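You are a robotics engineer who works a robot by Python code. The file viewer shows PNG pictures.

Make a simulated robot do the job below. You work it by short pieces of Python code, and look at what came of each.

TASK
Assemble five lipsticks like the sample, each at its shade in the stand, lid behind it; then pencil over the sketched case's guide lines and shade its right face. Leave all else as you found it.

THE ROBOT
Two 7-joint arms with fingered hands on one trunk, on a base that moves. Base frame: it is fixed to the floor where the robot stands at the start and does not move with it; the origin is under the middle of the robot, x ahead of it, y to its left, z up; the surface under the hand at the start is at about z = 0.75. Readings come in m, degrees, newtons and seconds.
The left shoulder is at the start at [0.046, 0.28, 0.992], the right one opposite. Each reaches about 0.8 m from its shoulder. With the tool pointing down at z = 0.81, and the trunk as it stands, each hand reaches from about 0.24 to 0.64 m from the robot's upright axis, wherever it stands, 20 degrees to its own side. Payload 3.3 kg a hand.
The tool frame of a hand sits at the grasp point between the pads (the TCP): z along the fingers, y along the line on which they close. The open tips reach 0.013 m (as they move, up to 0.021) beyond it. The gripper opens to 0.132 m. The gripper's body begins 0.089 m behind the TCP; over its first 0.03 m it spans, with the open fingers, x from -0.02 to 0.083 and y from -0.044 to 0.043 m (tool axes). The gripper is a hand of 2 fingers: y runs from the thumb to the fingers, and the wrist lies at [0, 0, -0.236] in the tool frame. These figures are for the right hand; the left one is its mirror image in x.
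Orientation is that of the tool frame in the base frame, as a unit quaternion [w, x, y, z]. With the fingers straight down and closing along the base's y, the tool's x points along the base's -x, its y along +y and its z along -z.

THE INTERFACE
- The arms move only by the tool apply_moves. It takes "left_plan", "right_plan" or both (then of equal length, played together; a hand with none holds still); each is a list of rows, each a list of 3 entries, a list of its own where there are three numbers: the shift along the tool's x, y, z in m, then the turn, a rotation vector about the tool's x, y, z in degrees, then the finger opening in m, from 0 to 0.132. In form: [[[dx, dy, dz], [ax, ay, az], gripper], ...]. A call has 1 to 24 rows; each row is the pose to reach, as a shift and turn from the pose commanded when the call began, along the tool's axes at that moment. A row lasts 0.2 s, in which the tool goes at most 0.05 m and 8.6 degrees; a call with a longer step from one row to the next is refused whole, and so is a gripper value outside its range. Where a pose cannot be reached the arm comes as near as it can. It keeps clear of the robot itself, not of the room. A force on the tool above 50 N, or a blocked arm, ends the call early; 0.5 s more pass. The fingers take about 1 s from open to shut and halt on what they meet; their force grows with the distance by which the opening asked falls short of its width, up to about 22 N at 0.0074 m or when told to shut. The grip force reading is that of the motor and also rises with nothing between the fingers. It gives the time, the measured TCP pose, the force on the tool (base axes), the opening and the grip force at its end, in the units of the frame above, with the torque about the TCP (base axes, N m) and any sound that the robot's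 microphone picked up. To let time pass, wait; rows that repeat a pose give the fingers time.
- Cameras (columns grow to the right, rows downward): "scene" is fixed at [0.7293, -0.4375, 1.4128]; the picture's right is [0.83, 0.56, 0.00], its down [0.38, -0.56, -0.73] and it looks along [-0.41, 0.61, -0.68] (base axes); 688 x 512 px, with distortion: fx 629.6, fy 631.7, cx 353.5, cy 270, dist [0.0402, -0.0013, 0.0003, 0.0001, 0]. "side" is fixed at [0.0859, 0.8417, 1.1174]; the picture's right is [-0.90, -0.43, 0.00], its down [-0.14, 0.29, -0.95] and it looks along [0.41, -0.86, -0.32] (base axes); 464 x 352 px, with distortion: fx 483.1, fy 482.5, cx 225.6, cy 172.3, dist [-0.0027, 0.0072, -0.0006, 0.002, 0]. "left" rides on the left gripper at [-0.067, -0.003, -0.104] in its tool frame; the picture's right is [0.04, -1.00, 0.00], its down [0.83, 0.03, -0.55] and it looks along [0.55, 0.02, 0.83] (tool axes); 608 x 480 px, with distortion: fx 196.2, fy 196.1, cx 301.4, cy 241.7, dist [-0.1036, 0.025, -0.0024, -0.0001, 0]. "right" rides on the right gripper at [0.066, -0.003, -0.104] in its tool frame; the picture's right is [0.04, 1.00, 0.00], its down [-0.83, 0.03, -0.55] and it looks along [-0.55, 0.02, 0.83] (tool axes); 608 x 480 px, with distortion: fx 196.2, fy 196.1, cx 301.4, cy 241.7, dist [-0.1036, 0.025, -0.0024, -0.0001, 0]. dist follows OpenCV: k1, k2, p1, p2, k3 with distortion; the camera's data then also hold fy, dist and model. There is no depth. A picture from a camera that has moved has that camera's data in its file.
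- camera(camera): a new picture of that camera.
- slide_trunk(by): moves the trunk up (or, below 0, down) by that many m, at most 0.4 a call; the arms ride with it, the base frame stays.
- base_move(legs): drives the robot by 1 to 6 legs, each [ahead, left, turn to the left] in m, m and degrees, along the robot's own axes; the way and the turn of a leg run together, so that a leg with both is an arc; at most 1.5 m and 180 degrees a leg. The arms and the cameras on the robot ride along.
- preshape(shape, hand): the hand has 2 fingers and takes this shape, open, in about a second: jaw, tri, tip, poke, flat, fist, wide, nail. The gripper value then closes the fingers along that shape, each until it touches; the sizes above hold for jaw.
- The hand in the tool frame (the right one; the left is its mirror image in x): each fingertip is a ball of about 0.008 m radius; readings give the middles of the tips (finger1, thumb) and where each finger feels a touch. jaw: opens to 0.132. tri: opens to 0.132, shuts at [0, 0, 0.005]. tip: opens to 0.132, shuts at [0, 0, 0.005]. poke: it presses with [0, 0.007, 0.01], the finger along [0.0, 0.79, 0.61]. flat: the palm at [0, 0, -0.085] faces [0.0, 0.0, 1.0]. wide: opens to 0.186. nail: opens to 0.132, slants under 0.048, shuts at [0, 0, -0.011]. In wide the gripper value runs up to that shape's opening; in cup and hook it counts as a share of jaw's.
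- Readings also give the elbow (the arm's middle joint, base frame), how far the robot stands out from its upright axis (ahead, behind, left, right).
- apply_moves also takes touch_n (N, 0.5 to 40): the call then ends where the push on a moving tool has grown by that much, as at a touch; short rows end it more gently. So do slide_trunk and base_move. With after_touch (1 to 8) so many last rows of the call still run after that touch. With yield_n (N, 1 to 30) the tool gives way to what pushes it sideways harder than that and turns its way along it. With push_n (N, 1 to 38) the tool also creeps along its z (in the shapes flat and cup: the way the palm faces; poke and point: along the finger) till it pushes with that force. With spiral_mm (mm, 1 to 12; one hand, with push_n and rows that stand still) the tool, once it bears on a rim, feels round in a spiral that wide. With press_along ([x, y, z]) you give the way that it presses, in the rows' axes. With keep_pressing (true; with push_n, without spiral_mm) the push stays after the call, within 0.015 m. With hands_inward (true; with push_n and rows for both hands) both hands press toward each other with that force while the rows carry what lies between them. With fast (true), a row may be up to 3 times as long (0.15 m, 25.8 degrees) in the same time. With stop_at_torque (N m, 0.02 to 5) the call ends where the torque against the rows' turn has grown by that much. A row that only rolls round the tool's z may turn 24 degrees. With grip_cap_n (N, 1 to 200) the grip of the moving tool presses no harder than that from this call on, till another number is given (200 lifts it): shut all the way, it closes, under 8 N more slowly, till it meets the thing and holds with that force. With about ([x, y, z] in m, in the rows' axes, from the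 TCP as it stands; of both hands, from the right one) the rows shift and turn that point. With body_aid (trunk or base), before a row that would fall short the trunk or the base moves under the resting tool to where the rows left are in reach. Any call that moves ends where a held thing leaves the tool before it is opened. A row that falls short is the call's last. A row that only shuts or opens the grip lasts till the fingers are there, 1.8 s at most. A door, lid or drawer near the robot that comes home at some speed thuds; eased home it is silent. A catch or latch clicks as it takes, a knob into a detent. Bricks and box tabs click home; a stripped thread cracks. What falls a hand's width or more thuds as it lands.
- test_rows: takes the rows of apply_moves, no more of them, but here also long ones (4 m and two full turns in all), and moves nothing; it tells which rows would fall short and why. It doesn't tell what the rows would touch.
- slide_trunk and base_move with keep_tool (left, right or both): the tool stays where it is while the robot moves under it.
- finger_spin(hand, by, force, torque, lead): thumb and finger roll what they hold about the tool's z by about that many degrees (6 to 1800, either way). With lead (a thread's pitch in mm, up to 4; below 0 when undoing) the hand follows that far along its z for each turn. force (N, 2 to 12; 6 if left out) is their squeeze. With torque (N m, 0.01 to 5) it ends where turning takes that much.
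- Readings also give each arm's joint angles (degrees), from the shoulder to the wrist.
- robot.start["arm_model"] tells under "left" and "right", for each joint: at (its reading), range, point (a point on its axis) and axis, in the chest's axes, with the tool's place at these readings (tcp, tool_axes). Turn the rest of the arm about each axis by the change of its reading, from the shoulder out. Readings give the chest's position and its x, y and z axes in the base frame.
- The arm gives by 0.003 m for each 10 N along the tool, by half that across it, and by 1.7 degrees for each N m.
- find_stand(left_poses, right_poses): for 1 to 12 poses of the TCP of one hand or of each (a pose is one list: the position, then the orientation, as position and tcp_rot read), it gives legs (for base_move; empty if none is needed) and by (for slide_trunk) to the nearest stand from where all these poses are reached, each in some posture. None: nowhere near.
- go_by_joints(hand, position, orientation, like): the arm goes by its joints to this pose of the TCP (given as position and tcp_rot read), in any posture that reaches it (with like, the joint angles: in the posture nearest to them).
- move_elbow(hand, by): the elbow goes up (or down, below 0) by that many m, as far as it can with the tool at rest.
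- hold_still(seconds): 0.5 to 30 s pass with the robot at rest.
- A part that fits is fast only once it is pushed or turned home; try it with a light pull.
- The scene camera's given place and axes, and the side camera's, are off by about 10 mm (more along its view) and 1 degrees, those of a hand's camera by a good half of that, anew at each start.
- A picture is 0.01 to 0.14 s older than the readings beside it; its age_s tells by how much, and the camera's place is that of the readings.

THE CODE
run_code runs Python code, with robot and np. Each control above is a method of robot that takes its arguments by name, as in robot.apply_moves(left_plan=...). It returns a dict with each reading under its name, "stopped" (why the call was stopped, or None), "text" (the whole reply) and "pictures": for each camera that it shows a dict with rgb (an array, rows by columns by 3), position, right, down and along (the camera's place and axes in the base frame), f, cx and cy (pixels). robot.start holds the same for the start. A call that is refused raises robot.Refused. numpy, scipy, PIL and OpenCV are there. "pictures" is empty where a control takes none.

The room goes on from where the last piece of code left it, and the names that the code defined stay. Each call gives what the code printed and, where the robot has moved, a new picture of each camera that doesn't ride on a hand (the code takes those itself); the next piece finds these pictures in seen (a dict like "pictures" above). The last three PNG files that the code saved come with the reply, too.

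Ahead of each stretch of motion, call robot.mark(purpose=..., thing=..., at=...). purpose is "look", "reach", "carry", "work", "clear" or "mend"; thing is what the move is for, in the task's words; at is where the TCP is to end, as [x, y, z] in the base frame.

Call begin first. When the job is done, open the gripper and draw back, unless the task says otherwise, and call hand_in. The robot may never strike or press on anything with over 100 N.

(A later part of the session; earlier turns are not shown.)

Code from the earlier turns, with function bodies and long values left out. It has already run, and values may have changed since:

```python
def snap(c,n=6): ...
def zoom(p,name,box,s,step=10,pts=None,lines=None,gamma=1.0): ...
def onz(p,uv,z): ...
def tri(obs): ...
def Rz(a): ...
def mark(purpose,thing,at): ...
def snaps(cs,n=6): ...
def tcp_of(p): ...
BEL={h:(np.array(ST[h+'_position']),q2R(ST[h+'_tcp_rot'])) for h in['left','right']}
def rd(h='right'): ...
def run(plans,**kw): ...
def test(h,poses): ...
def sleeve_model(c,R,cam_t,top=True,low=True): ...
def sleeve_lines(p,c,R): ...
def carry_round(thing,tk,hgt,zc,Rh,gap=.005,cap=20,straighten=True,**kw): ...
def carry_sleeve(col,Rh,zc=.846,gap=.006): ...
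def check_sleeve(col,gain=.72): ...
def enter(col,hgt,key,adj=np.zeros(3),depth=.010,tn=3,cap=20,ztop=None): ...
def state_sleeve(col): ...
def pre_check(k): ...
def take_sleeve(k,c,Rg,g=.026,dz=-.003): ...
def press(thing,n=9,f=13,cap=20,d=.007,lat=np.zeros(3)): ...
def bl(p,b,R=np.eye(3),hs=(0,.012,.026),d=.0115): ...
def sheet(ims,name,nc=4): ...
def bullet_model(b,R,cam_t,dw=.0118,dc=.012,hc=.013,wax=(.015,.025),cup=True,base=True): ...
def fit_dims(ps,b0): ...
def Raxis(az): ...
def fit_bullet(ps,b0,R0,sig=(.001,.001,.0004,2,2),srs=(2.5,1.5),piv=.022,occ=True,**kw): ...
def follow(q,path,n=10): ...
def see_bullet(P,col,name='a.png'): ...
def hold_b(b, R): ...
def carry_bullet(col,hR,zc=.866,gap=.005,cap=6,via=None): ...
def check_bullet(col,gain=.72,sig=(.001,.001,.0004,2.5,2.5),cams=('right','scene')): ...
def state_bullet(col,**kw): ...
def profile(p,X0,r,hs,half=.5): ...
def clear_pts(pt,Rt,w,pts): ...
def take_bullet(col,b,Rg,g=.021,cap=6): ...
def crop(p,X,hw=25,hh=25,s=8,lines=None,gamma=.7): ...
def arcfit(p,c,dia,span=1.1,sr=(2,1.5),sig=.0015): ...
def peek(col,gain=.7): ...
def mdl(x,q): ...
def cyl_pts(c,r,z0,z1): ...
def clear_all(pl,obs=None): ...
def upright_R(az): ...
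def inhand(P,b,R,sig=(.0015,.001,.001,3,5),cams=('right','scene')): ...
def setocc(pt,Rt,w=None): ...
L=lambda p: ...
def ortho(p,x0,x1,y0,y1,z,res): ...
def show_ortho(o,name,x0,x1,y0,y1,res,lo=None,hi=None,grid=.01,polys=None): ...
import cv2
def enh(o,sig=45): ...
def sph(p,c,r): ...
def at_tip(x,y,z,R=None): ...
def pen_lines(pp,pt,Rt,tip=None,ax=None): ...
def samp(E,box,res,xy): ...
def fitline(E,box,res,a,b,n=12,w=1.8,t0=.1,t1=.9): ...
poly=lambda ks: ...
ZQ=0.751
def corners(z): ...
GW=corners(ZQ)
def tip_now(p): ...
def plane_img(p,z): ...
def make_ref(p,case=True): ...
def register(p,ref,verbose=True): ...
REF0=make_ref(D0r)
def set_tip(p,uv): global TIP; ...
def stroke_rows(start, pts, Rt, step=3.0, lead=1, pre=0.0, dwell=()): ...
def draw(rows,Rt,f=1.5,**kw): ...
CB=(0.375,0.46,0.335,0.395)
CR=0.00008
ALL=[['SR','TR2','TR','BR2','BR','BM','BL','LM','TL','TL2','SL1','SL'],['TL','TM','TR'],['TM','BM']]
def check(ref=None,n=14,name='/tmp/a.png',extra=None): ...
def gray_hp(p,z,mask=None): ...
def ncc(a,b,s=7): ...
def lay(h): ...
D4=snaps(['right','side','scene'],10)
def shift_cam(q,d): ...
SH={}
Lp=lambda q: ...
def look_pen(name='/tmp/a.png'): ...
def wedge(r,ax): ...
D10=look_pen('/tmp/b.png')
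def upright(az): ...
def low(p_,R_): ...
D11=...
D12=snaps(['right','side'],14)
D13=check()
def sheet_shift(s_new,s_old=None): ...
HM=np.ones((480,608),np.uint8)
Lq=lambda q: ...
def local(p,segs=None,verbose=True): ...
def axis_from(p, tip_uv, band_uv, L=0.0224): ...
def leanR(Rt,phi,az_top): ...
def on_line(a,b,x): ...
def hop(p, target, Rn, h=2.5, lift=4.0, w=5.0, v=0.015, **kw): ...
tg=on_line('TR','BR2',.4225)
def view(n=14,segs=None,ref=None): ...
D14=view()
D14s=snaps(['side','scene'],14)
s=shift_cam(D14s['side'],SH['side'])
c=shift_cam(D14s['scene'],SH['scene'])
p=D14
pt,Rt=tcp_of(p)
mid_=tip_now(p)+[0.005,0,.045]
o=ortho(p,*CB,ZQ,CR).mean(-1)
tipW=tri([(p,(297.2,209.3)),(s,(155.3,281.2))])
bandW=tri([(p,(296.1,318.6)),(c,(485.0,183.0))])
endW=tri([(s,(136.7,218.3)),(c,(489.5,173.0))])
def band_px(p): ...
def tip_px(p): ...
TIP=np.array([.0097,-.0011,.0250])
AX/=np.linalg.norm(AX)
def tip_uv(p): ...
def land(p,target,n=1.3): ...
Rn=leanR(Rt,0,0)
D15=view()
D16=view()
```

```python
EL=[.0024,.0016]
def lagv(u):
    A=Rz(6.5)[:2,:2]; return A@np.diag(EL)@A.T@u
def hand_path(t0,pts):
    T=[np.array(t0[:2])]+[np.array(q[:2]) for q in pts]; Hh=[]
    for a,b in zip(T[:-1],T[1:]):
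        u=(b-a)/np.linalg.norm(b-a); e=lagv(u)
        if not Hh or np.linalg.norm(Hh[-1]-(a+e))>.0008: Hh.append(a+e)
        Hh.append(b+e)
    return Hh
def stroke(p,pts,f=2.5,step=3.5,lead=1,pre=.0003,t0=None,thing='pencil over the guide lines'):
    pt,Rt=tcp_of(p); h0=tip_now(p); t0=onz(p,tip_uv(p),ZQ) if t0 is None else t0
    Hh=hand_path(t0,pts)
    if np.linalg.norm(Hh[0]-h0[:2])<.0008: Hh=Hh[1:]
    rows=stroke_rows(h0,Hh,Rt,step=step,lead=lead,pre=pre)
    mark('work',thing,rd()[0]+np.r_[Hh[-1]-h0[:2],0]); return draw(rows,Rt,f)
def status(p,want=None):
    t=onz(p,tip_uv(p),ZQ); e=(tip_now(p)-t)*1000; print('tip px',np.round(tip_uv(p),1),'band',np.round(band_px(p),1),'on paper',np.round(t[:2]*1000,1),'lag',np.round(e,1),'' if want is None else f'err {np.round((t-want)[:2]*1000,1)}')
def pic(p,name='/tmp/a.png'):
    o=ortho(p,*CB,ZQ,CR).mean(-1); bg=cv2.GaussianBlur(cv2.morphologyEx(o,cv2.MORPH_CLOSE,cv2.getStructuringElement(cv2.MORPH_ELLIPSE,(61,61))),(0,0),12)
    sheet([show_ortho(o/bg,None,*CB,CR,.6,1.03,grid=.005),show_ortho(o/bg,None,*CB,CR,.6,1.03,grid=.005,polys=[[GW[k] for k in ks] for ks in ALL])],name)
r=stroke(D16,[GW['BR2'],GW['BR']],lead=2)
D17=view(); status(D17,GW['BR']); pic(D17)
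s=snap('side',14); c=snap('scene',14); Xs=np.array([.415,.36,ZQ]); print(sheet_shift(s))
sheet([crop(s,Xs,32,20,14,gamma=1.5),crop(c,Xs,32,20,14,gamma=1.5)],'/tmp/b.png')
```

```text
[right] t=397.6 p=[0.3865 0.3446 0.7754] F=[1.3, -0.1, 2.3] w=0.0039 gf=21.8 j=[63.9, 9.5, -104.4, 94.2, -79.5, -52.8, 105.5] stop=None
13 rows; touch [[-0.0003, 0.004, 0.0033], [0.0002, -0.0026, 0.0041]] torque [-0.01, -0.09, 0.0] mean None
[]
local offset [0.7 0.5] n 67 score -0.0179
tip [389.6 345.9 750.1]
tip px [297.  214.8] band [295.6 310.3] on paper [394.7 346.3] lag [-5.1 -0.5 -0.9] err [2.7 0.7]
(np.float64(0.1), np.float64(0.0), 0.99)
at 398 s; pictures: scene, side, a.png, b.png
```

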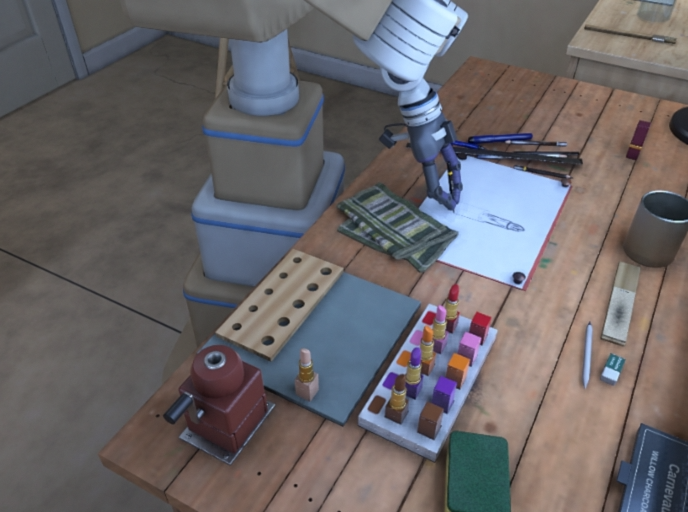

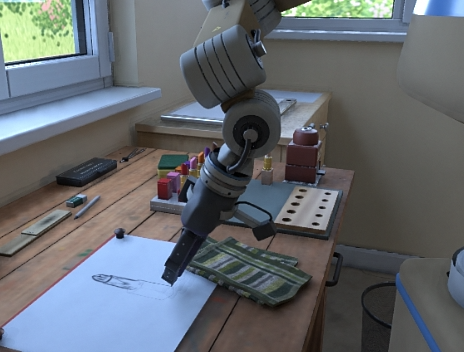

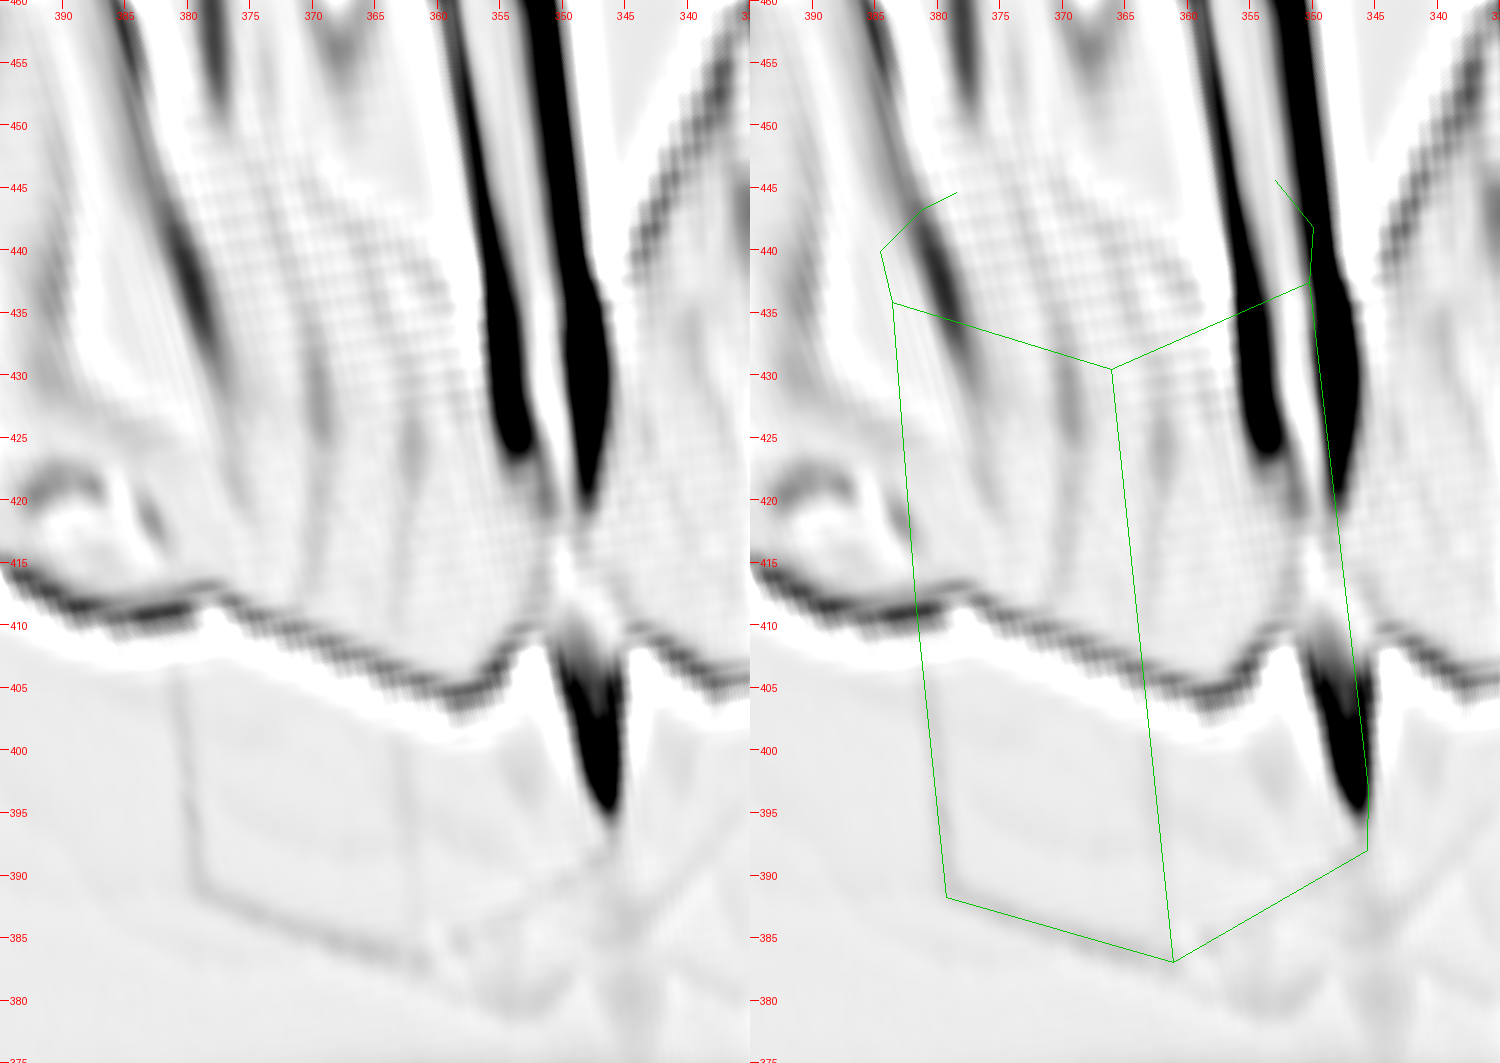

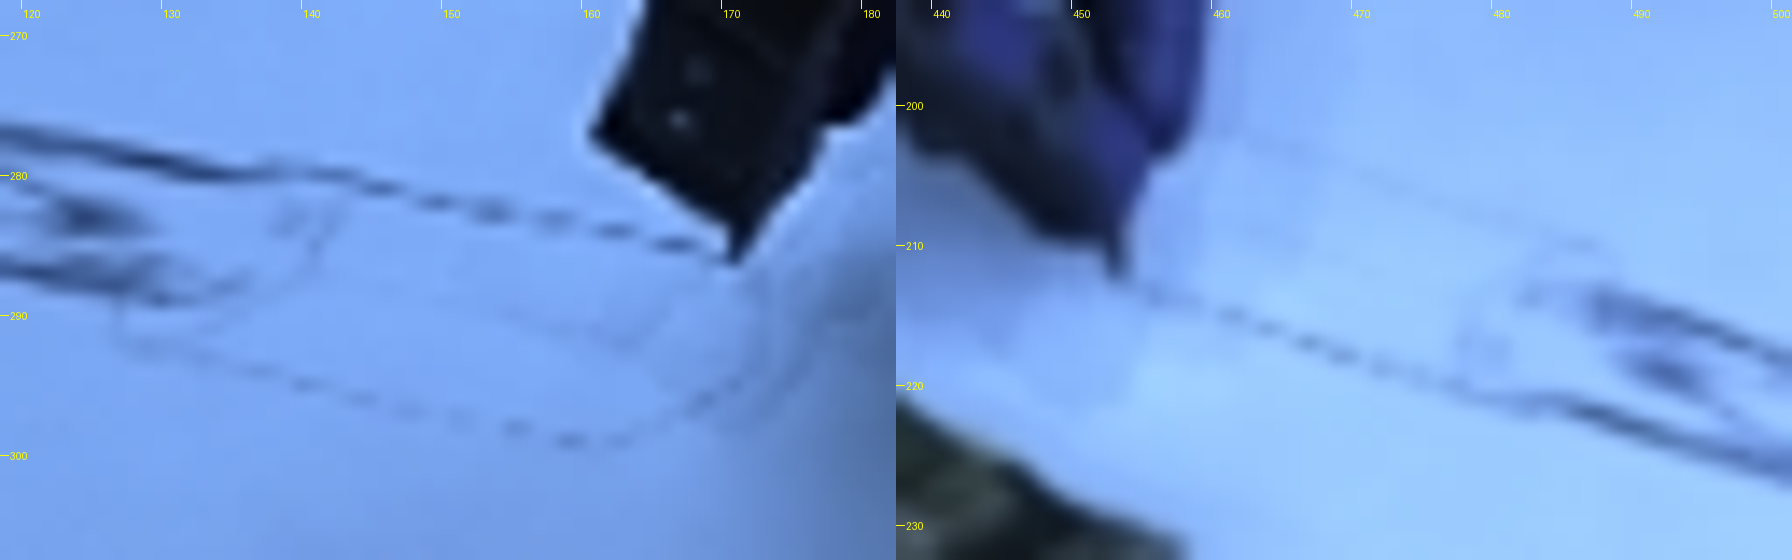

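```python
EL=[.0050,.0030]
r=stroke(D17,[GW['BR']+[-.0001,0,0],GW['BM']+[-.0004,0,0]],lead=0,pre=0,step=3.0)
D18=view(); status(D18,GW['BM'])
def pic(p,name='/tmp/a.png',lo=.45):
    o=ortho(p,*CB,ZQ,CR).mean(-1); q=dict(p); q['f32']=np.repeat(HM[...,None].astype(np.float32),3,2); m=(ortho(q,*CB,ZQ,CR)[...,0]>.9)&(o>70)
    m=m.astype(np.float32); bg=cv2.GaussianBlur(o*m,(0,0),40)/np.maximum(cv2.GaussianBlur(m,(0,0),40),1e-3); e=o/np.maximum(bg,60)
    sheet([show_ortho(e,None,*CB,CR,.7,1.1,grid=.005),show_ortho(e,None,*CB,CR,.7,1.1,grid=.005,polys=[[GW[k] for k in ks] for ks in ALL])],name)
pic(D18)
def fixed(name='/tmp/b.png'):
    s=snap('side',14); c=snap('scene',14); Xs=np.array([.413,.364,ZQ]); print('sheet',sheet_shift(s))
    sheet([crop(s,Xs,34,20,14,gamma=1.5),crop(c,Xs,30,20,14,gamma=1.5)],name); return s,c
_=fixed()
```

```text
[right] t=399.8 p=[0.3767 0.3617 0.7772] F=[-0.3, -1.1, 2.2] w=0.0039 gf=22.0 j=[63.3, 5.7, -103.6, 90.9, -81.0, -52.5, 106.7] stop=None
9 rows; touch [[0.0004, 0.004, 0.0038], [-0.0003, -0.0029, 0.0041]] torque [-0.03, -0.03, 0.0] mean None
[]
code207:9: RuntimeWarning: Mean of empty slice.
  g=np.arange(-25,26)*1e-4; S=np.array([[samp(hp,bx,rs,X+[dx,dy]).mean() for dy in g] for dx in g]); i,j=np.unravel_index(S.argmin(),S.shape)
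numpy/_core/_methods.py:144: RuntimeWarning: invalid value encountered in divide
  ret = ret.dtype.type(ret / rcount)
local offset [-2.5 -2.5] n 0 score nan
tip [384.6 365.5 750. ]
tip px [296.7 214.3] band [297.9 311.5] on paper [389.1 365.6] lag [-4.5 -0.2 -1. ] err [6.1 4.5]
sheet (np.float64(0.0), np.float64(0.1), 0.99)
at 400 s; pictures: scene, side, a.png, b.png
```

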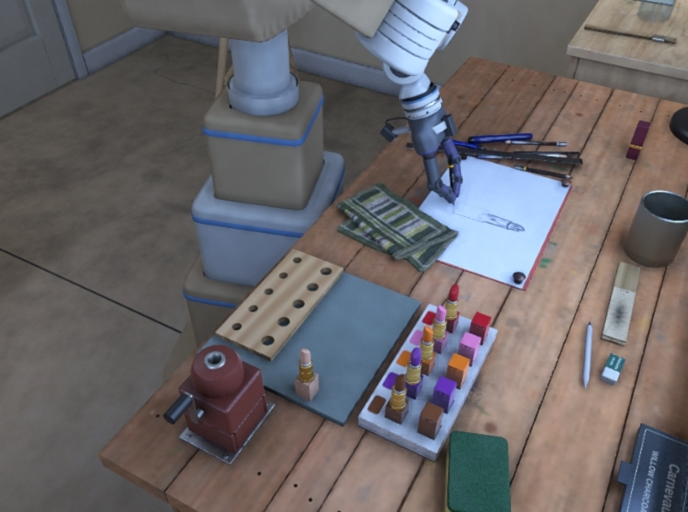

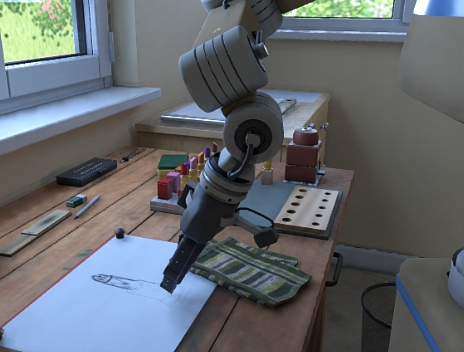

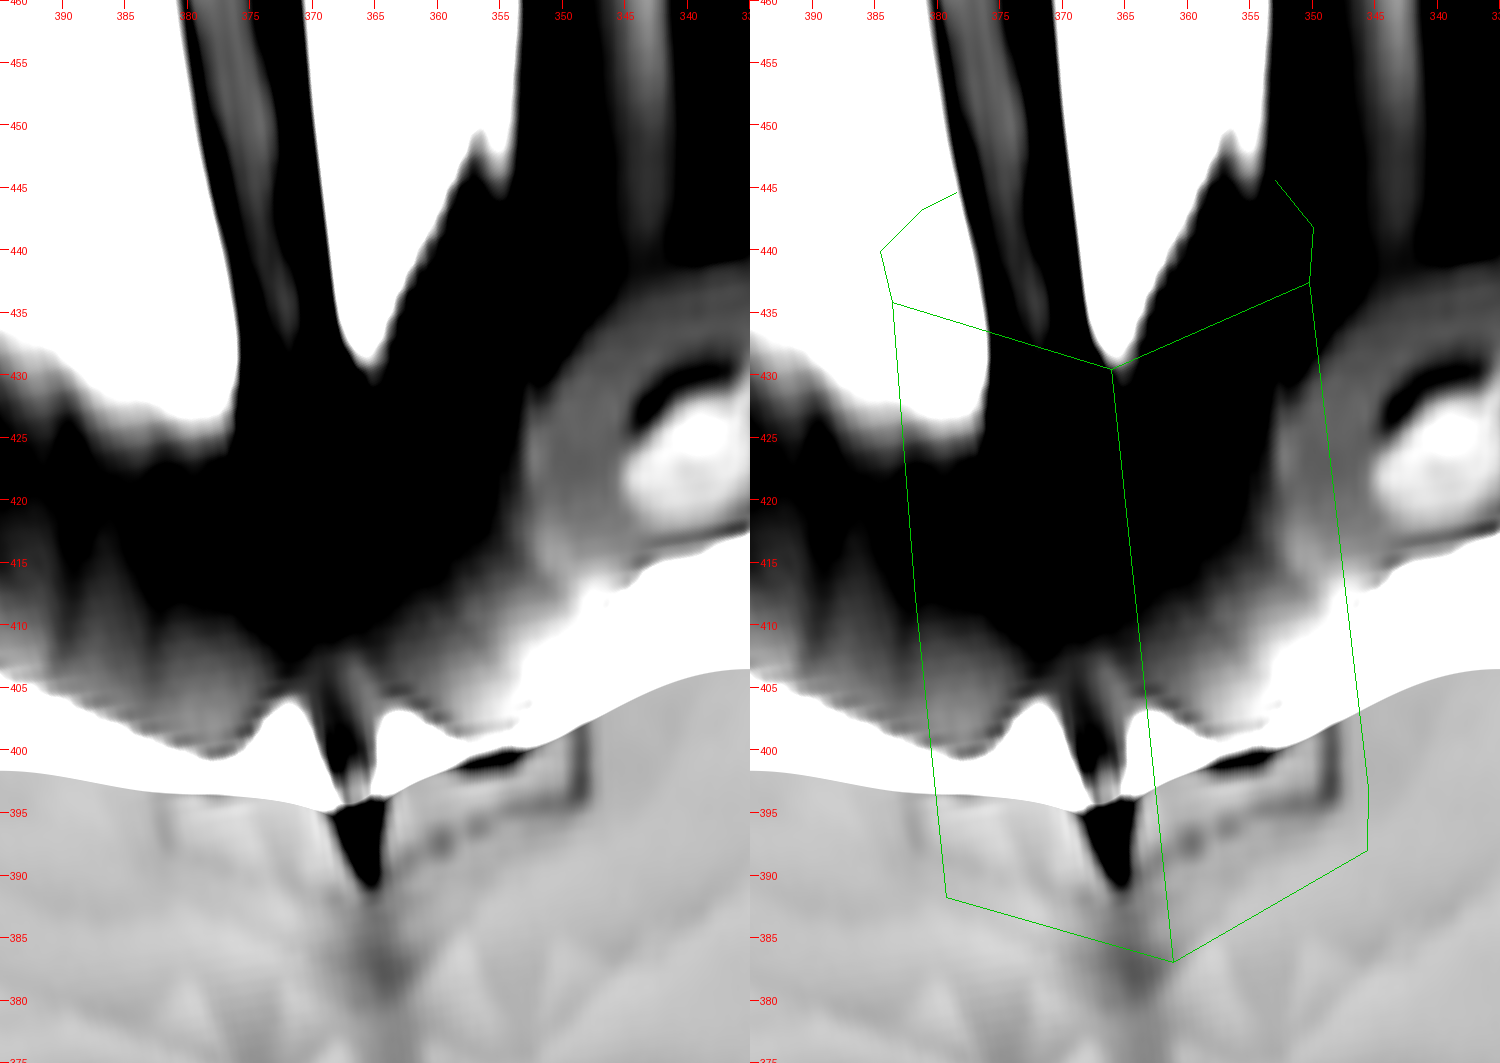

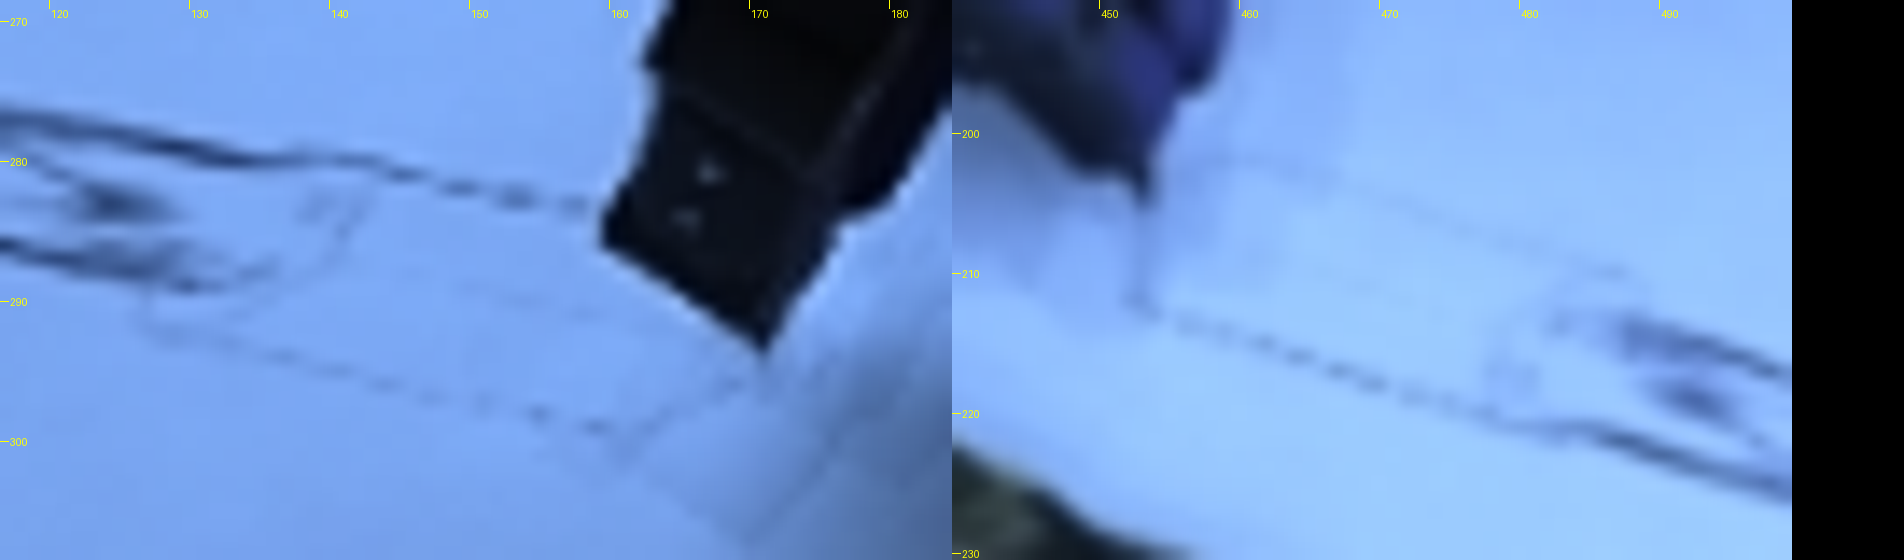

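```python
def local(p,segs=None,verbose=True,bias=(.6,.2)):
    bx=(0.372,0.455,0.335,0.395); rs=0.0001
    o=np.log(ortho(p,*bx,ZQ,rs).mean(-1).clip(5)); q=dict(p); q['f32']=np.repeat(HM[...,None].astype(np.float32),3,2); m0=(ortho(q,*bx,ZQ,rs)[...,0]>.98).astype(np.float32)
    m=cv2.erode(m0.astype(np.uint8),np.ones((25,25)))
    g_=lambda s_:cv2.GaussianBlur(o*m0,(0,0),s_)/np.maximum(cv2.GaussianBlur(m0,(0,0),s_),1e-3)
    hp=(g_(4)-g_(14))*m0
    segs=segs or [('BR2','TR'),('BM','BL'),('BL','LM'),('LM','TL'),('TL','TM'),('TM','TR'),('TM','BM')]
    X=np.concatenate([np.linspace(GW[a][:2],GW[b][:2],int(np.linalg.norm(GW[a]-GW[b])*2000)) for a,b in segs])
    X=X[samp(m.astype(float),bx,rs,X)>.5]
    if len(X)<40: d=np.r_[bias,0]/1000; sc=None
    else:
        g=np.arange(-20,21)*1e-4; S=np.array([[samp(hp,bx,rs,X+[dx,dy]).mean()+.0015*(((dx*1000-bias[0])**2+(dy*1000-bias[1])**2)) for dy in g] for dx in g]); i,j=np.unravel_index(S.argmin(),S.shape); d=np.array([g[i],g[j],0]); sc=round(S.min(),4)
    p['dc']=p['dc']-np.r_[p['_R'].T@d,0,0,0]
    if verbose: print('local offset',np.round(d[:2]*1000,1),'n',len(X),'score',sc)
    return d
register(D18,REF0,False); local(D18); status(D18,GW['BM'])
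def orient(Rt,cam_az,phi=0,az_top=0):
    R=leanR(Rt,0,0); yv=R[:,1]; cur=np.degrees(np.arctan2(yv[1],yv[0]))+90
    R=Rz((cam_az-cur+180)%360-180)@R
    return leanR(R,phi,az_top) if phi else R
# expected rest pose after this load: about 19 degrees
AX_old=AX.copy(); AX=np.array([np.sin(np.radians(19.5)),-.012,np.cos(np.radians(19.5))]); AX/=np.linalg.norm(AX)
TIP=np.array([.0002,-.0008,.0046])+AX*.0223; print(TIP*1000)
Rn=orient(tcp_of(D18)[1],164); print(test('right',[(GW[k]+[0,0,.003]-Rn@TIP,Rn) for k in ['BM','BL','TL','TM']]))
mark('work','pencil over the guide lines',GW['BM']-Rn@TIP)
r=hop(D18,GW['BM'],Rn,h=3.5,lift=4.5); print('perp, along, y',wedge(r,AX))
D19=view(); status(D19); pic(D19)
s,c=fixed(); s=shift_cam(s,SH['side']); c=shift_cam(c,SH['scene']); mid_=tip_now(D19)+[0,0,.045]; pt,Rt=tcp_of(D19)
sheet([crop(s,mid_,30,50,10,lines=pen_lines(s,pt,Rt)),crop(c,mid_,30,50,10,lines=pen_lines(c,pt,Rt))],'/tmp/c.png')
```

```text
local offset [0.6 0.2] n 0 score None
tip px [296.7 214.3] band [297.9 311.5] on paper [386.  362.9] lag [-4.5 -0.2 -1. ] err [3.  1.8]
[ 7.6434 -1.0676 25.6194]
every row is in reach
[right] t=401.7 p=[0.379  0.3614 0.7811] err=[-2.9 -0.8 -0.1] er=[0.  0.3 0. ] F=[0.1, 0.8, -0.7] w=0.0039 gf=22.4 j=[72, -1, -112, 82, -78, -32, 128] stop=None
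perp, along, y [(np.float64(0.4), np.float64(-0.3), np.float64(-2.7)), (np.float64(0.3), np.float64(-0.8), np.float64(5.0))]
local offset [0.6 0.2] n 16 score None
tip [379.7 360.9 753.1]
tip px [297.2 211.8] band [296.9 313.6] on paper [382.1 360.3] lag [-2.4  0.6  2.1] 
sheet (np.float64(0.1), np.float64(0.1), 0.99)
at 402 s; pictures: scene, side, a.png, b.png, c.png
```

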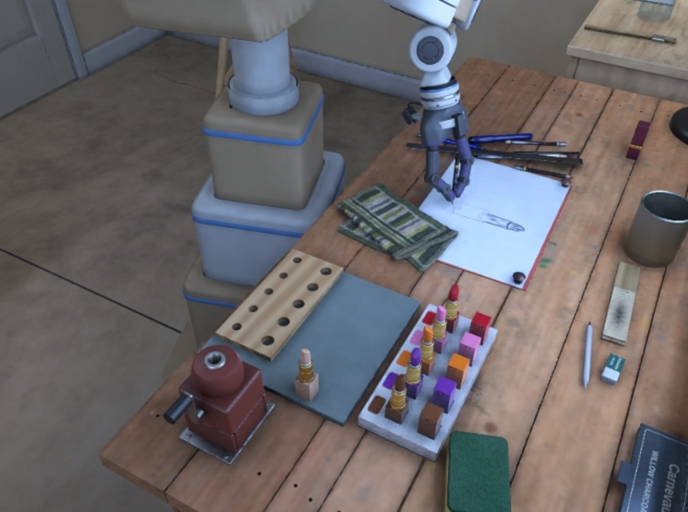

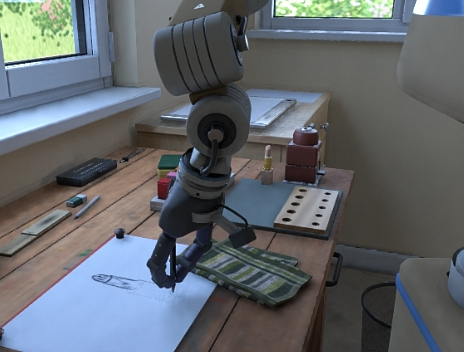

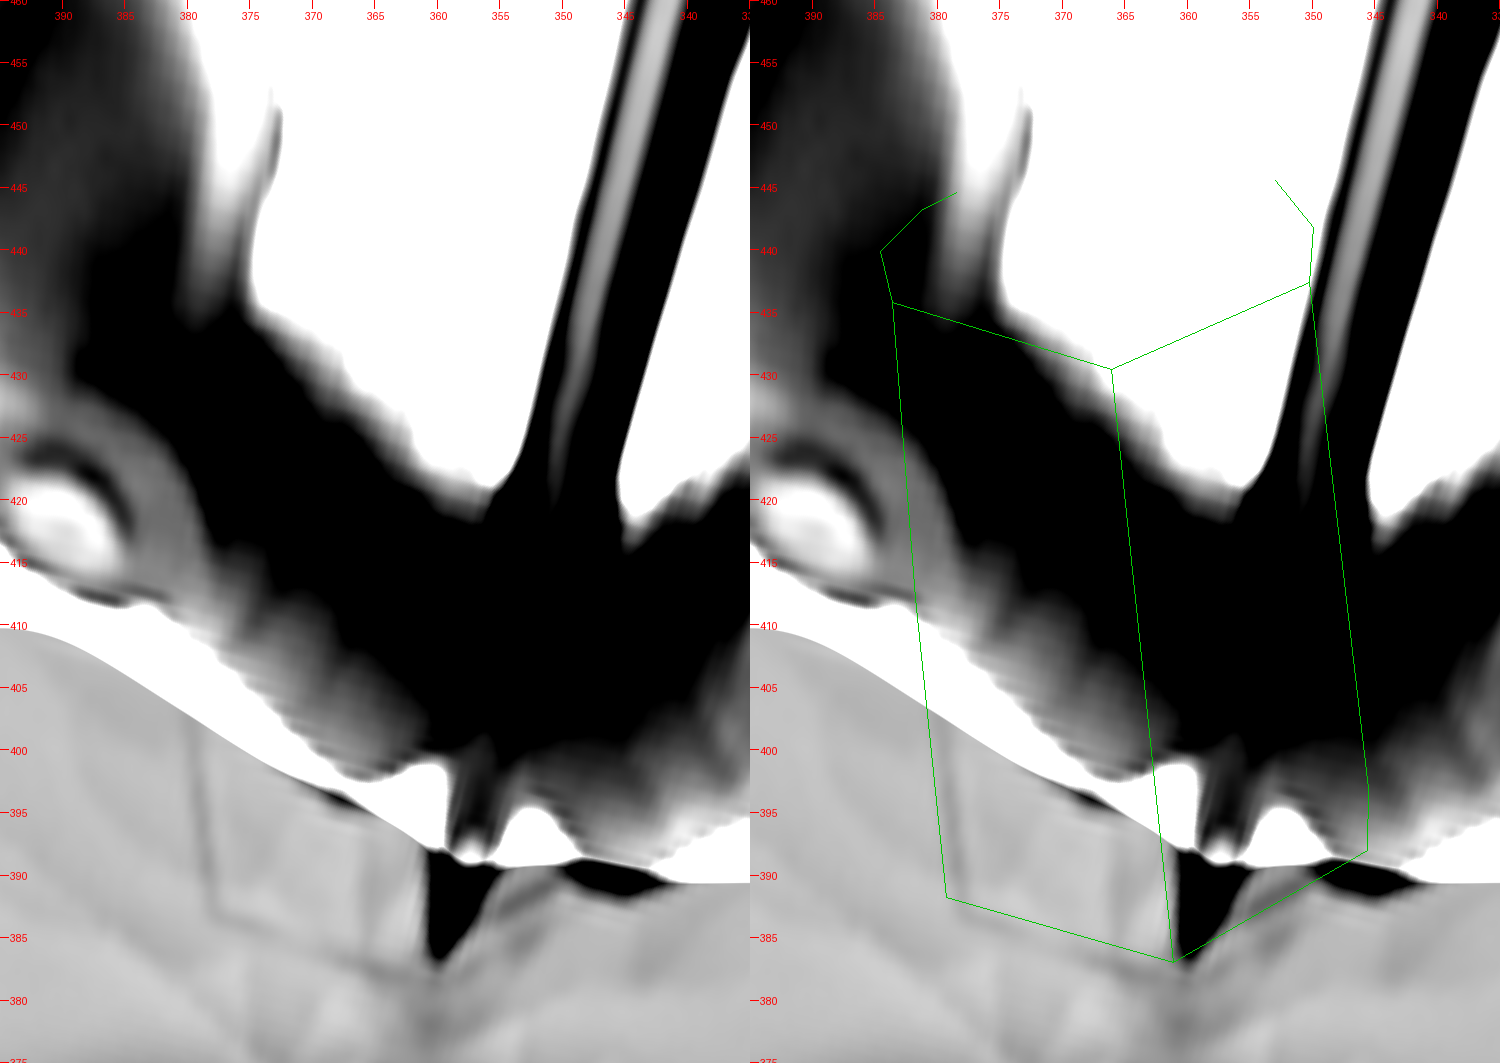

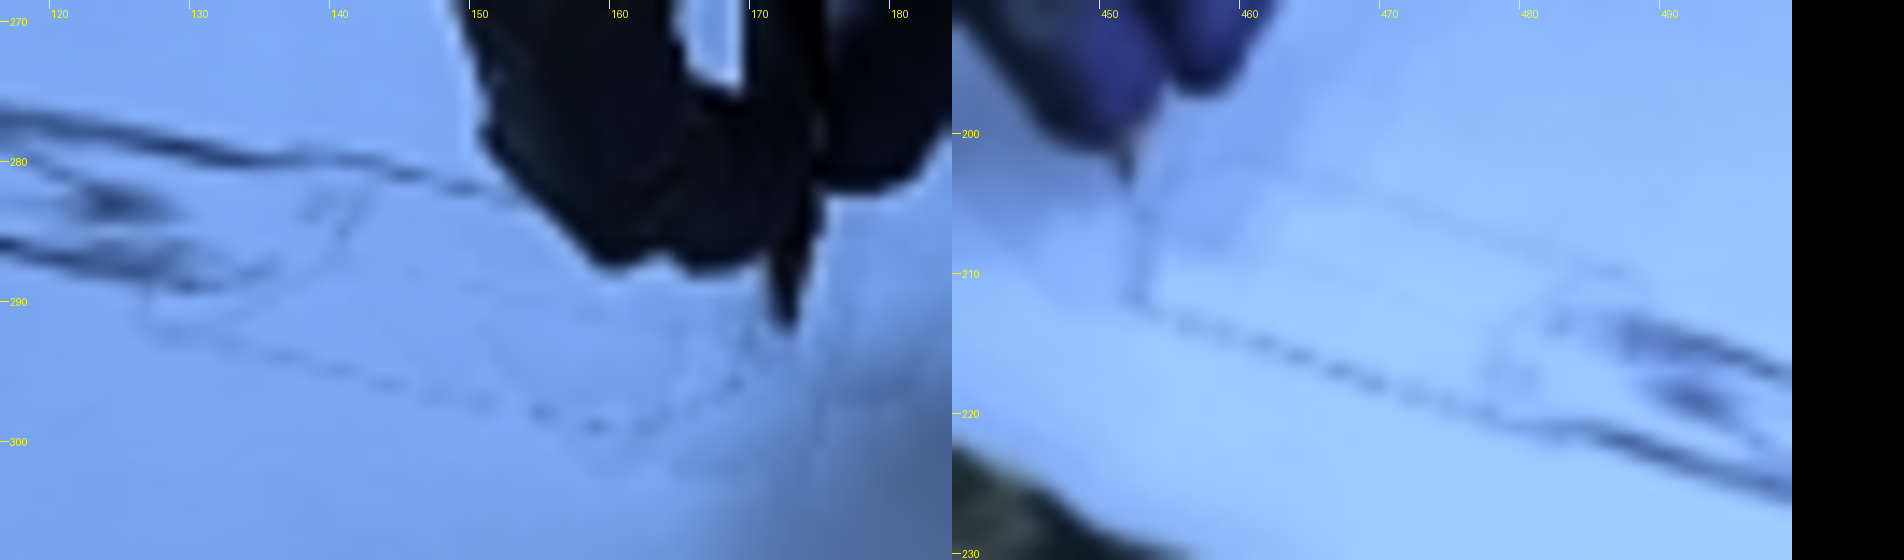

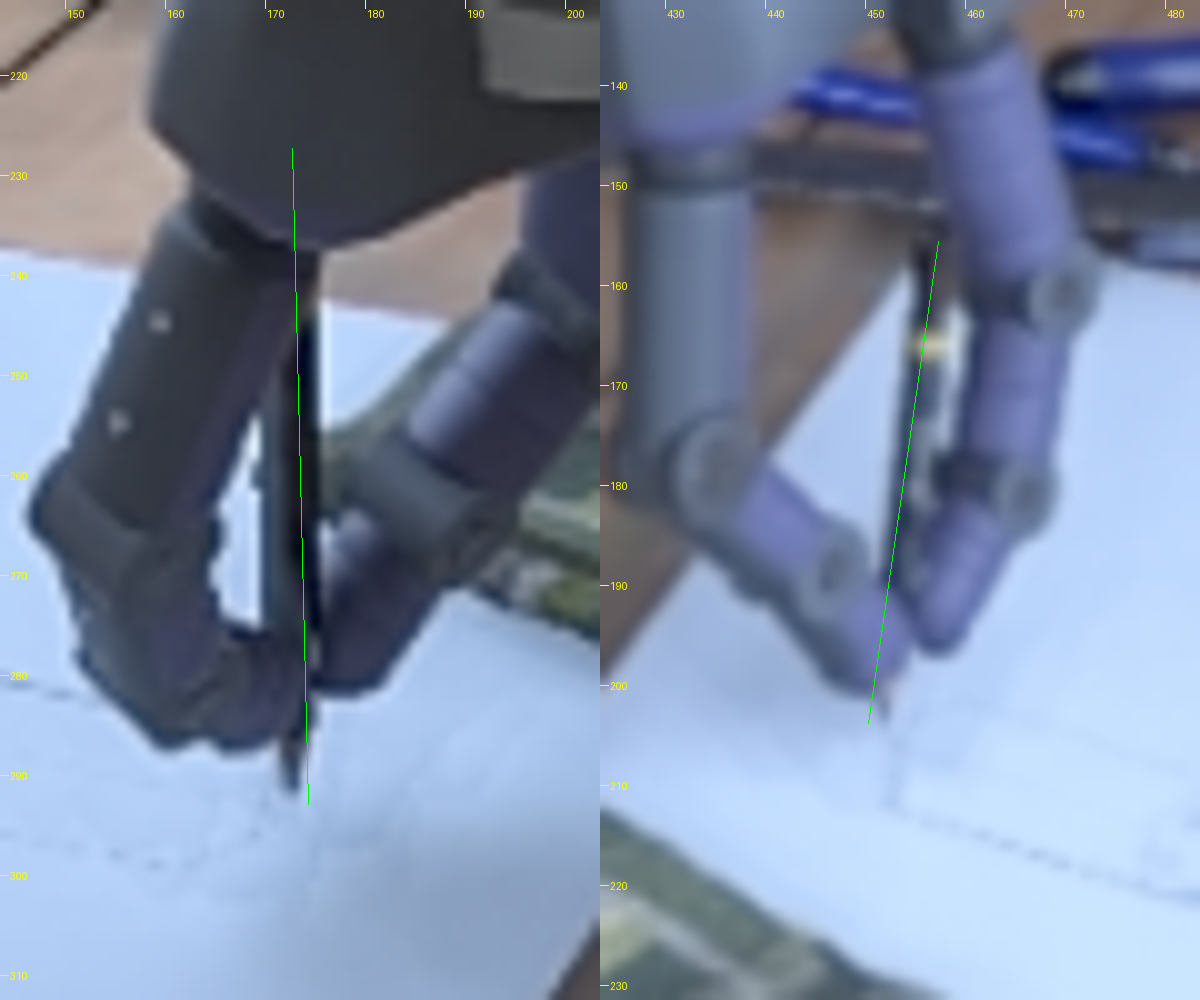

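```python
def hand_mask(p):
    f=p['f32']; g=f[...,2]; m=(g>125).astype(np.uint8); m[222:,215:375]=0; m[:150]=1
    return cv2.erode(m,np.ones((3,3)))
def local(p,segs=None,verbose=True,bias=(0,0),name=None):
    bx=(0.372,0.455,0.335,0.395); rs=0.0001
    o=np.log(ortho(p,*bx,ZQ,rs).mean(-1).clip(5)); q=dict(p); hm=hand_mask(p); hm[int(tip_uv(p)[1])-2:230,291:304]=0
    q['f32']=np.repeat(hm[...,None].astype(np.float32),3,2); m0=(ortho(q,*bx,ZQ,rs)[...,0]>.98).astype(np.float32)
    m=cv2.erode(m0.astype(np.uint8),np.ones((21,21)))
    g_=lambda s_:cv2.GaussianBlur(o*m0,(0,0),s_)/np.maximum(cv2.GaussianBlur(m0,(0,0),s_),1e-3)
    hp=np.clip(g_(4)-g_(12),-.04,.04)*m
    segs=segs or [('BR2','TR'),('BM','BL'),('BL','LM'),('LM','TL'),('TL','TM'),('TM','TR'),('TM','BM')]
    X=np.concatenate([np.linspace(GW[a][:2],GW[b][:2],int(np.linalg.norm(GW[a]-GW[b])*2000)) for a,b in segs])
    g=np.arange(-28,29)*1e-4; S=np.array([[samp(hp,bx,rs,X+[dx,dy]).sum()+.01*(((dx*1000-bias[0])**2+(dy*1000-bias[1])**2)) for dy in g] for dx in g]); i,j=np.unravel_index(S.argmin(),S.shape); d=np.array([g[i],g[j],0])
    p['dc']=p['dc']-np.r_[p['_R'].T@d,0,0,0]
    if verbose: print('local offset',np.round(d[:2]*1000,1),'n',int((samp(m.astype(float),bx,rs,X+d[:2])>.5).sum()),'score',round(S.min(),2))
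    return d
def pic(p,name='/tmp/a.png',lo=.72,hi=1.08,extra=()):
    o=ortho(p,*CB,ZQ,CR).mean(-1); q=dict(p); q['f32']=np.repeat(hand_mask(p)[...,None].astype(np.float32),3,2); m=(ortho(q,*CB,ZQ,CR)[...,0]>.9).astype(np.float32)
    bg=cv2.GaussianBlur(o*m,(0,0),45)/np.maximum(cv2.GaussianBlur(m,(0,0),45),1e-4); e=o/np.maximum(bg,120)
    sheet([show_ortho(e,None,*CB,CR,lo,hi,grid=.005),show_ortho(e,None,*CB,CR,lo,hi,grid=.005,polys=[[GW[k] for k in ks] for ks in ALL]+list(extra))],name)
register(D19,REF0,False); local(D19); pic(D19)
print('fixed cams',np.round(tri([(s,(172.6,292.0)),(c,(452.3,203.8))])*1000,1))
X=tri([(D19,tip_uv(D19)),(s,(172.6,292.0)),(c,(452.3,203.8))]); pt,Rt=tcp_of(D19); print(np.round(X*1000,1),np.round(Rt.T@(X-pt)*1000,1),np.round(tip_now(D19)*1000,1))
bW=tri([(D19,(297.3,314.2)),(c,(456.4,165.8))]); print(Rt.T@(X-bW)/np.linalg.norm(X-bW),np.linalg.norm(X-bW))
# do the fixed cameras see the bottom of the case where the model has it?
ims=[]
for q in (shift_cam(D4['side'],SH['side']),shift_cam(D4['scene'],SH['scene'])):
    o=ortho(q,*CB,ZQ,CR).mean(-1); ims.append(show_ortho(o/cv2.GaussianBlur(o,(0,0),45),None,*CB,CR,.9,1.05,grid=.005,polys=[[GW[k] for k in ks] for ks in ALL]))
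sheet(ims,'/tmp/b.png')
```

```text
local offset [-1.1 -0.9] n 41 score -0.47
fixed cams [382.6 361.4 754.2]
[382.1 361.8 753.8] [ 6.7 -1.  25.2] [381.4 362.  753.1]
[ 0.2952 -0.0227  0.9552] 0.07468269731407982
at 402 s; pictures: a.png, b.png
```

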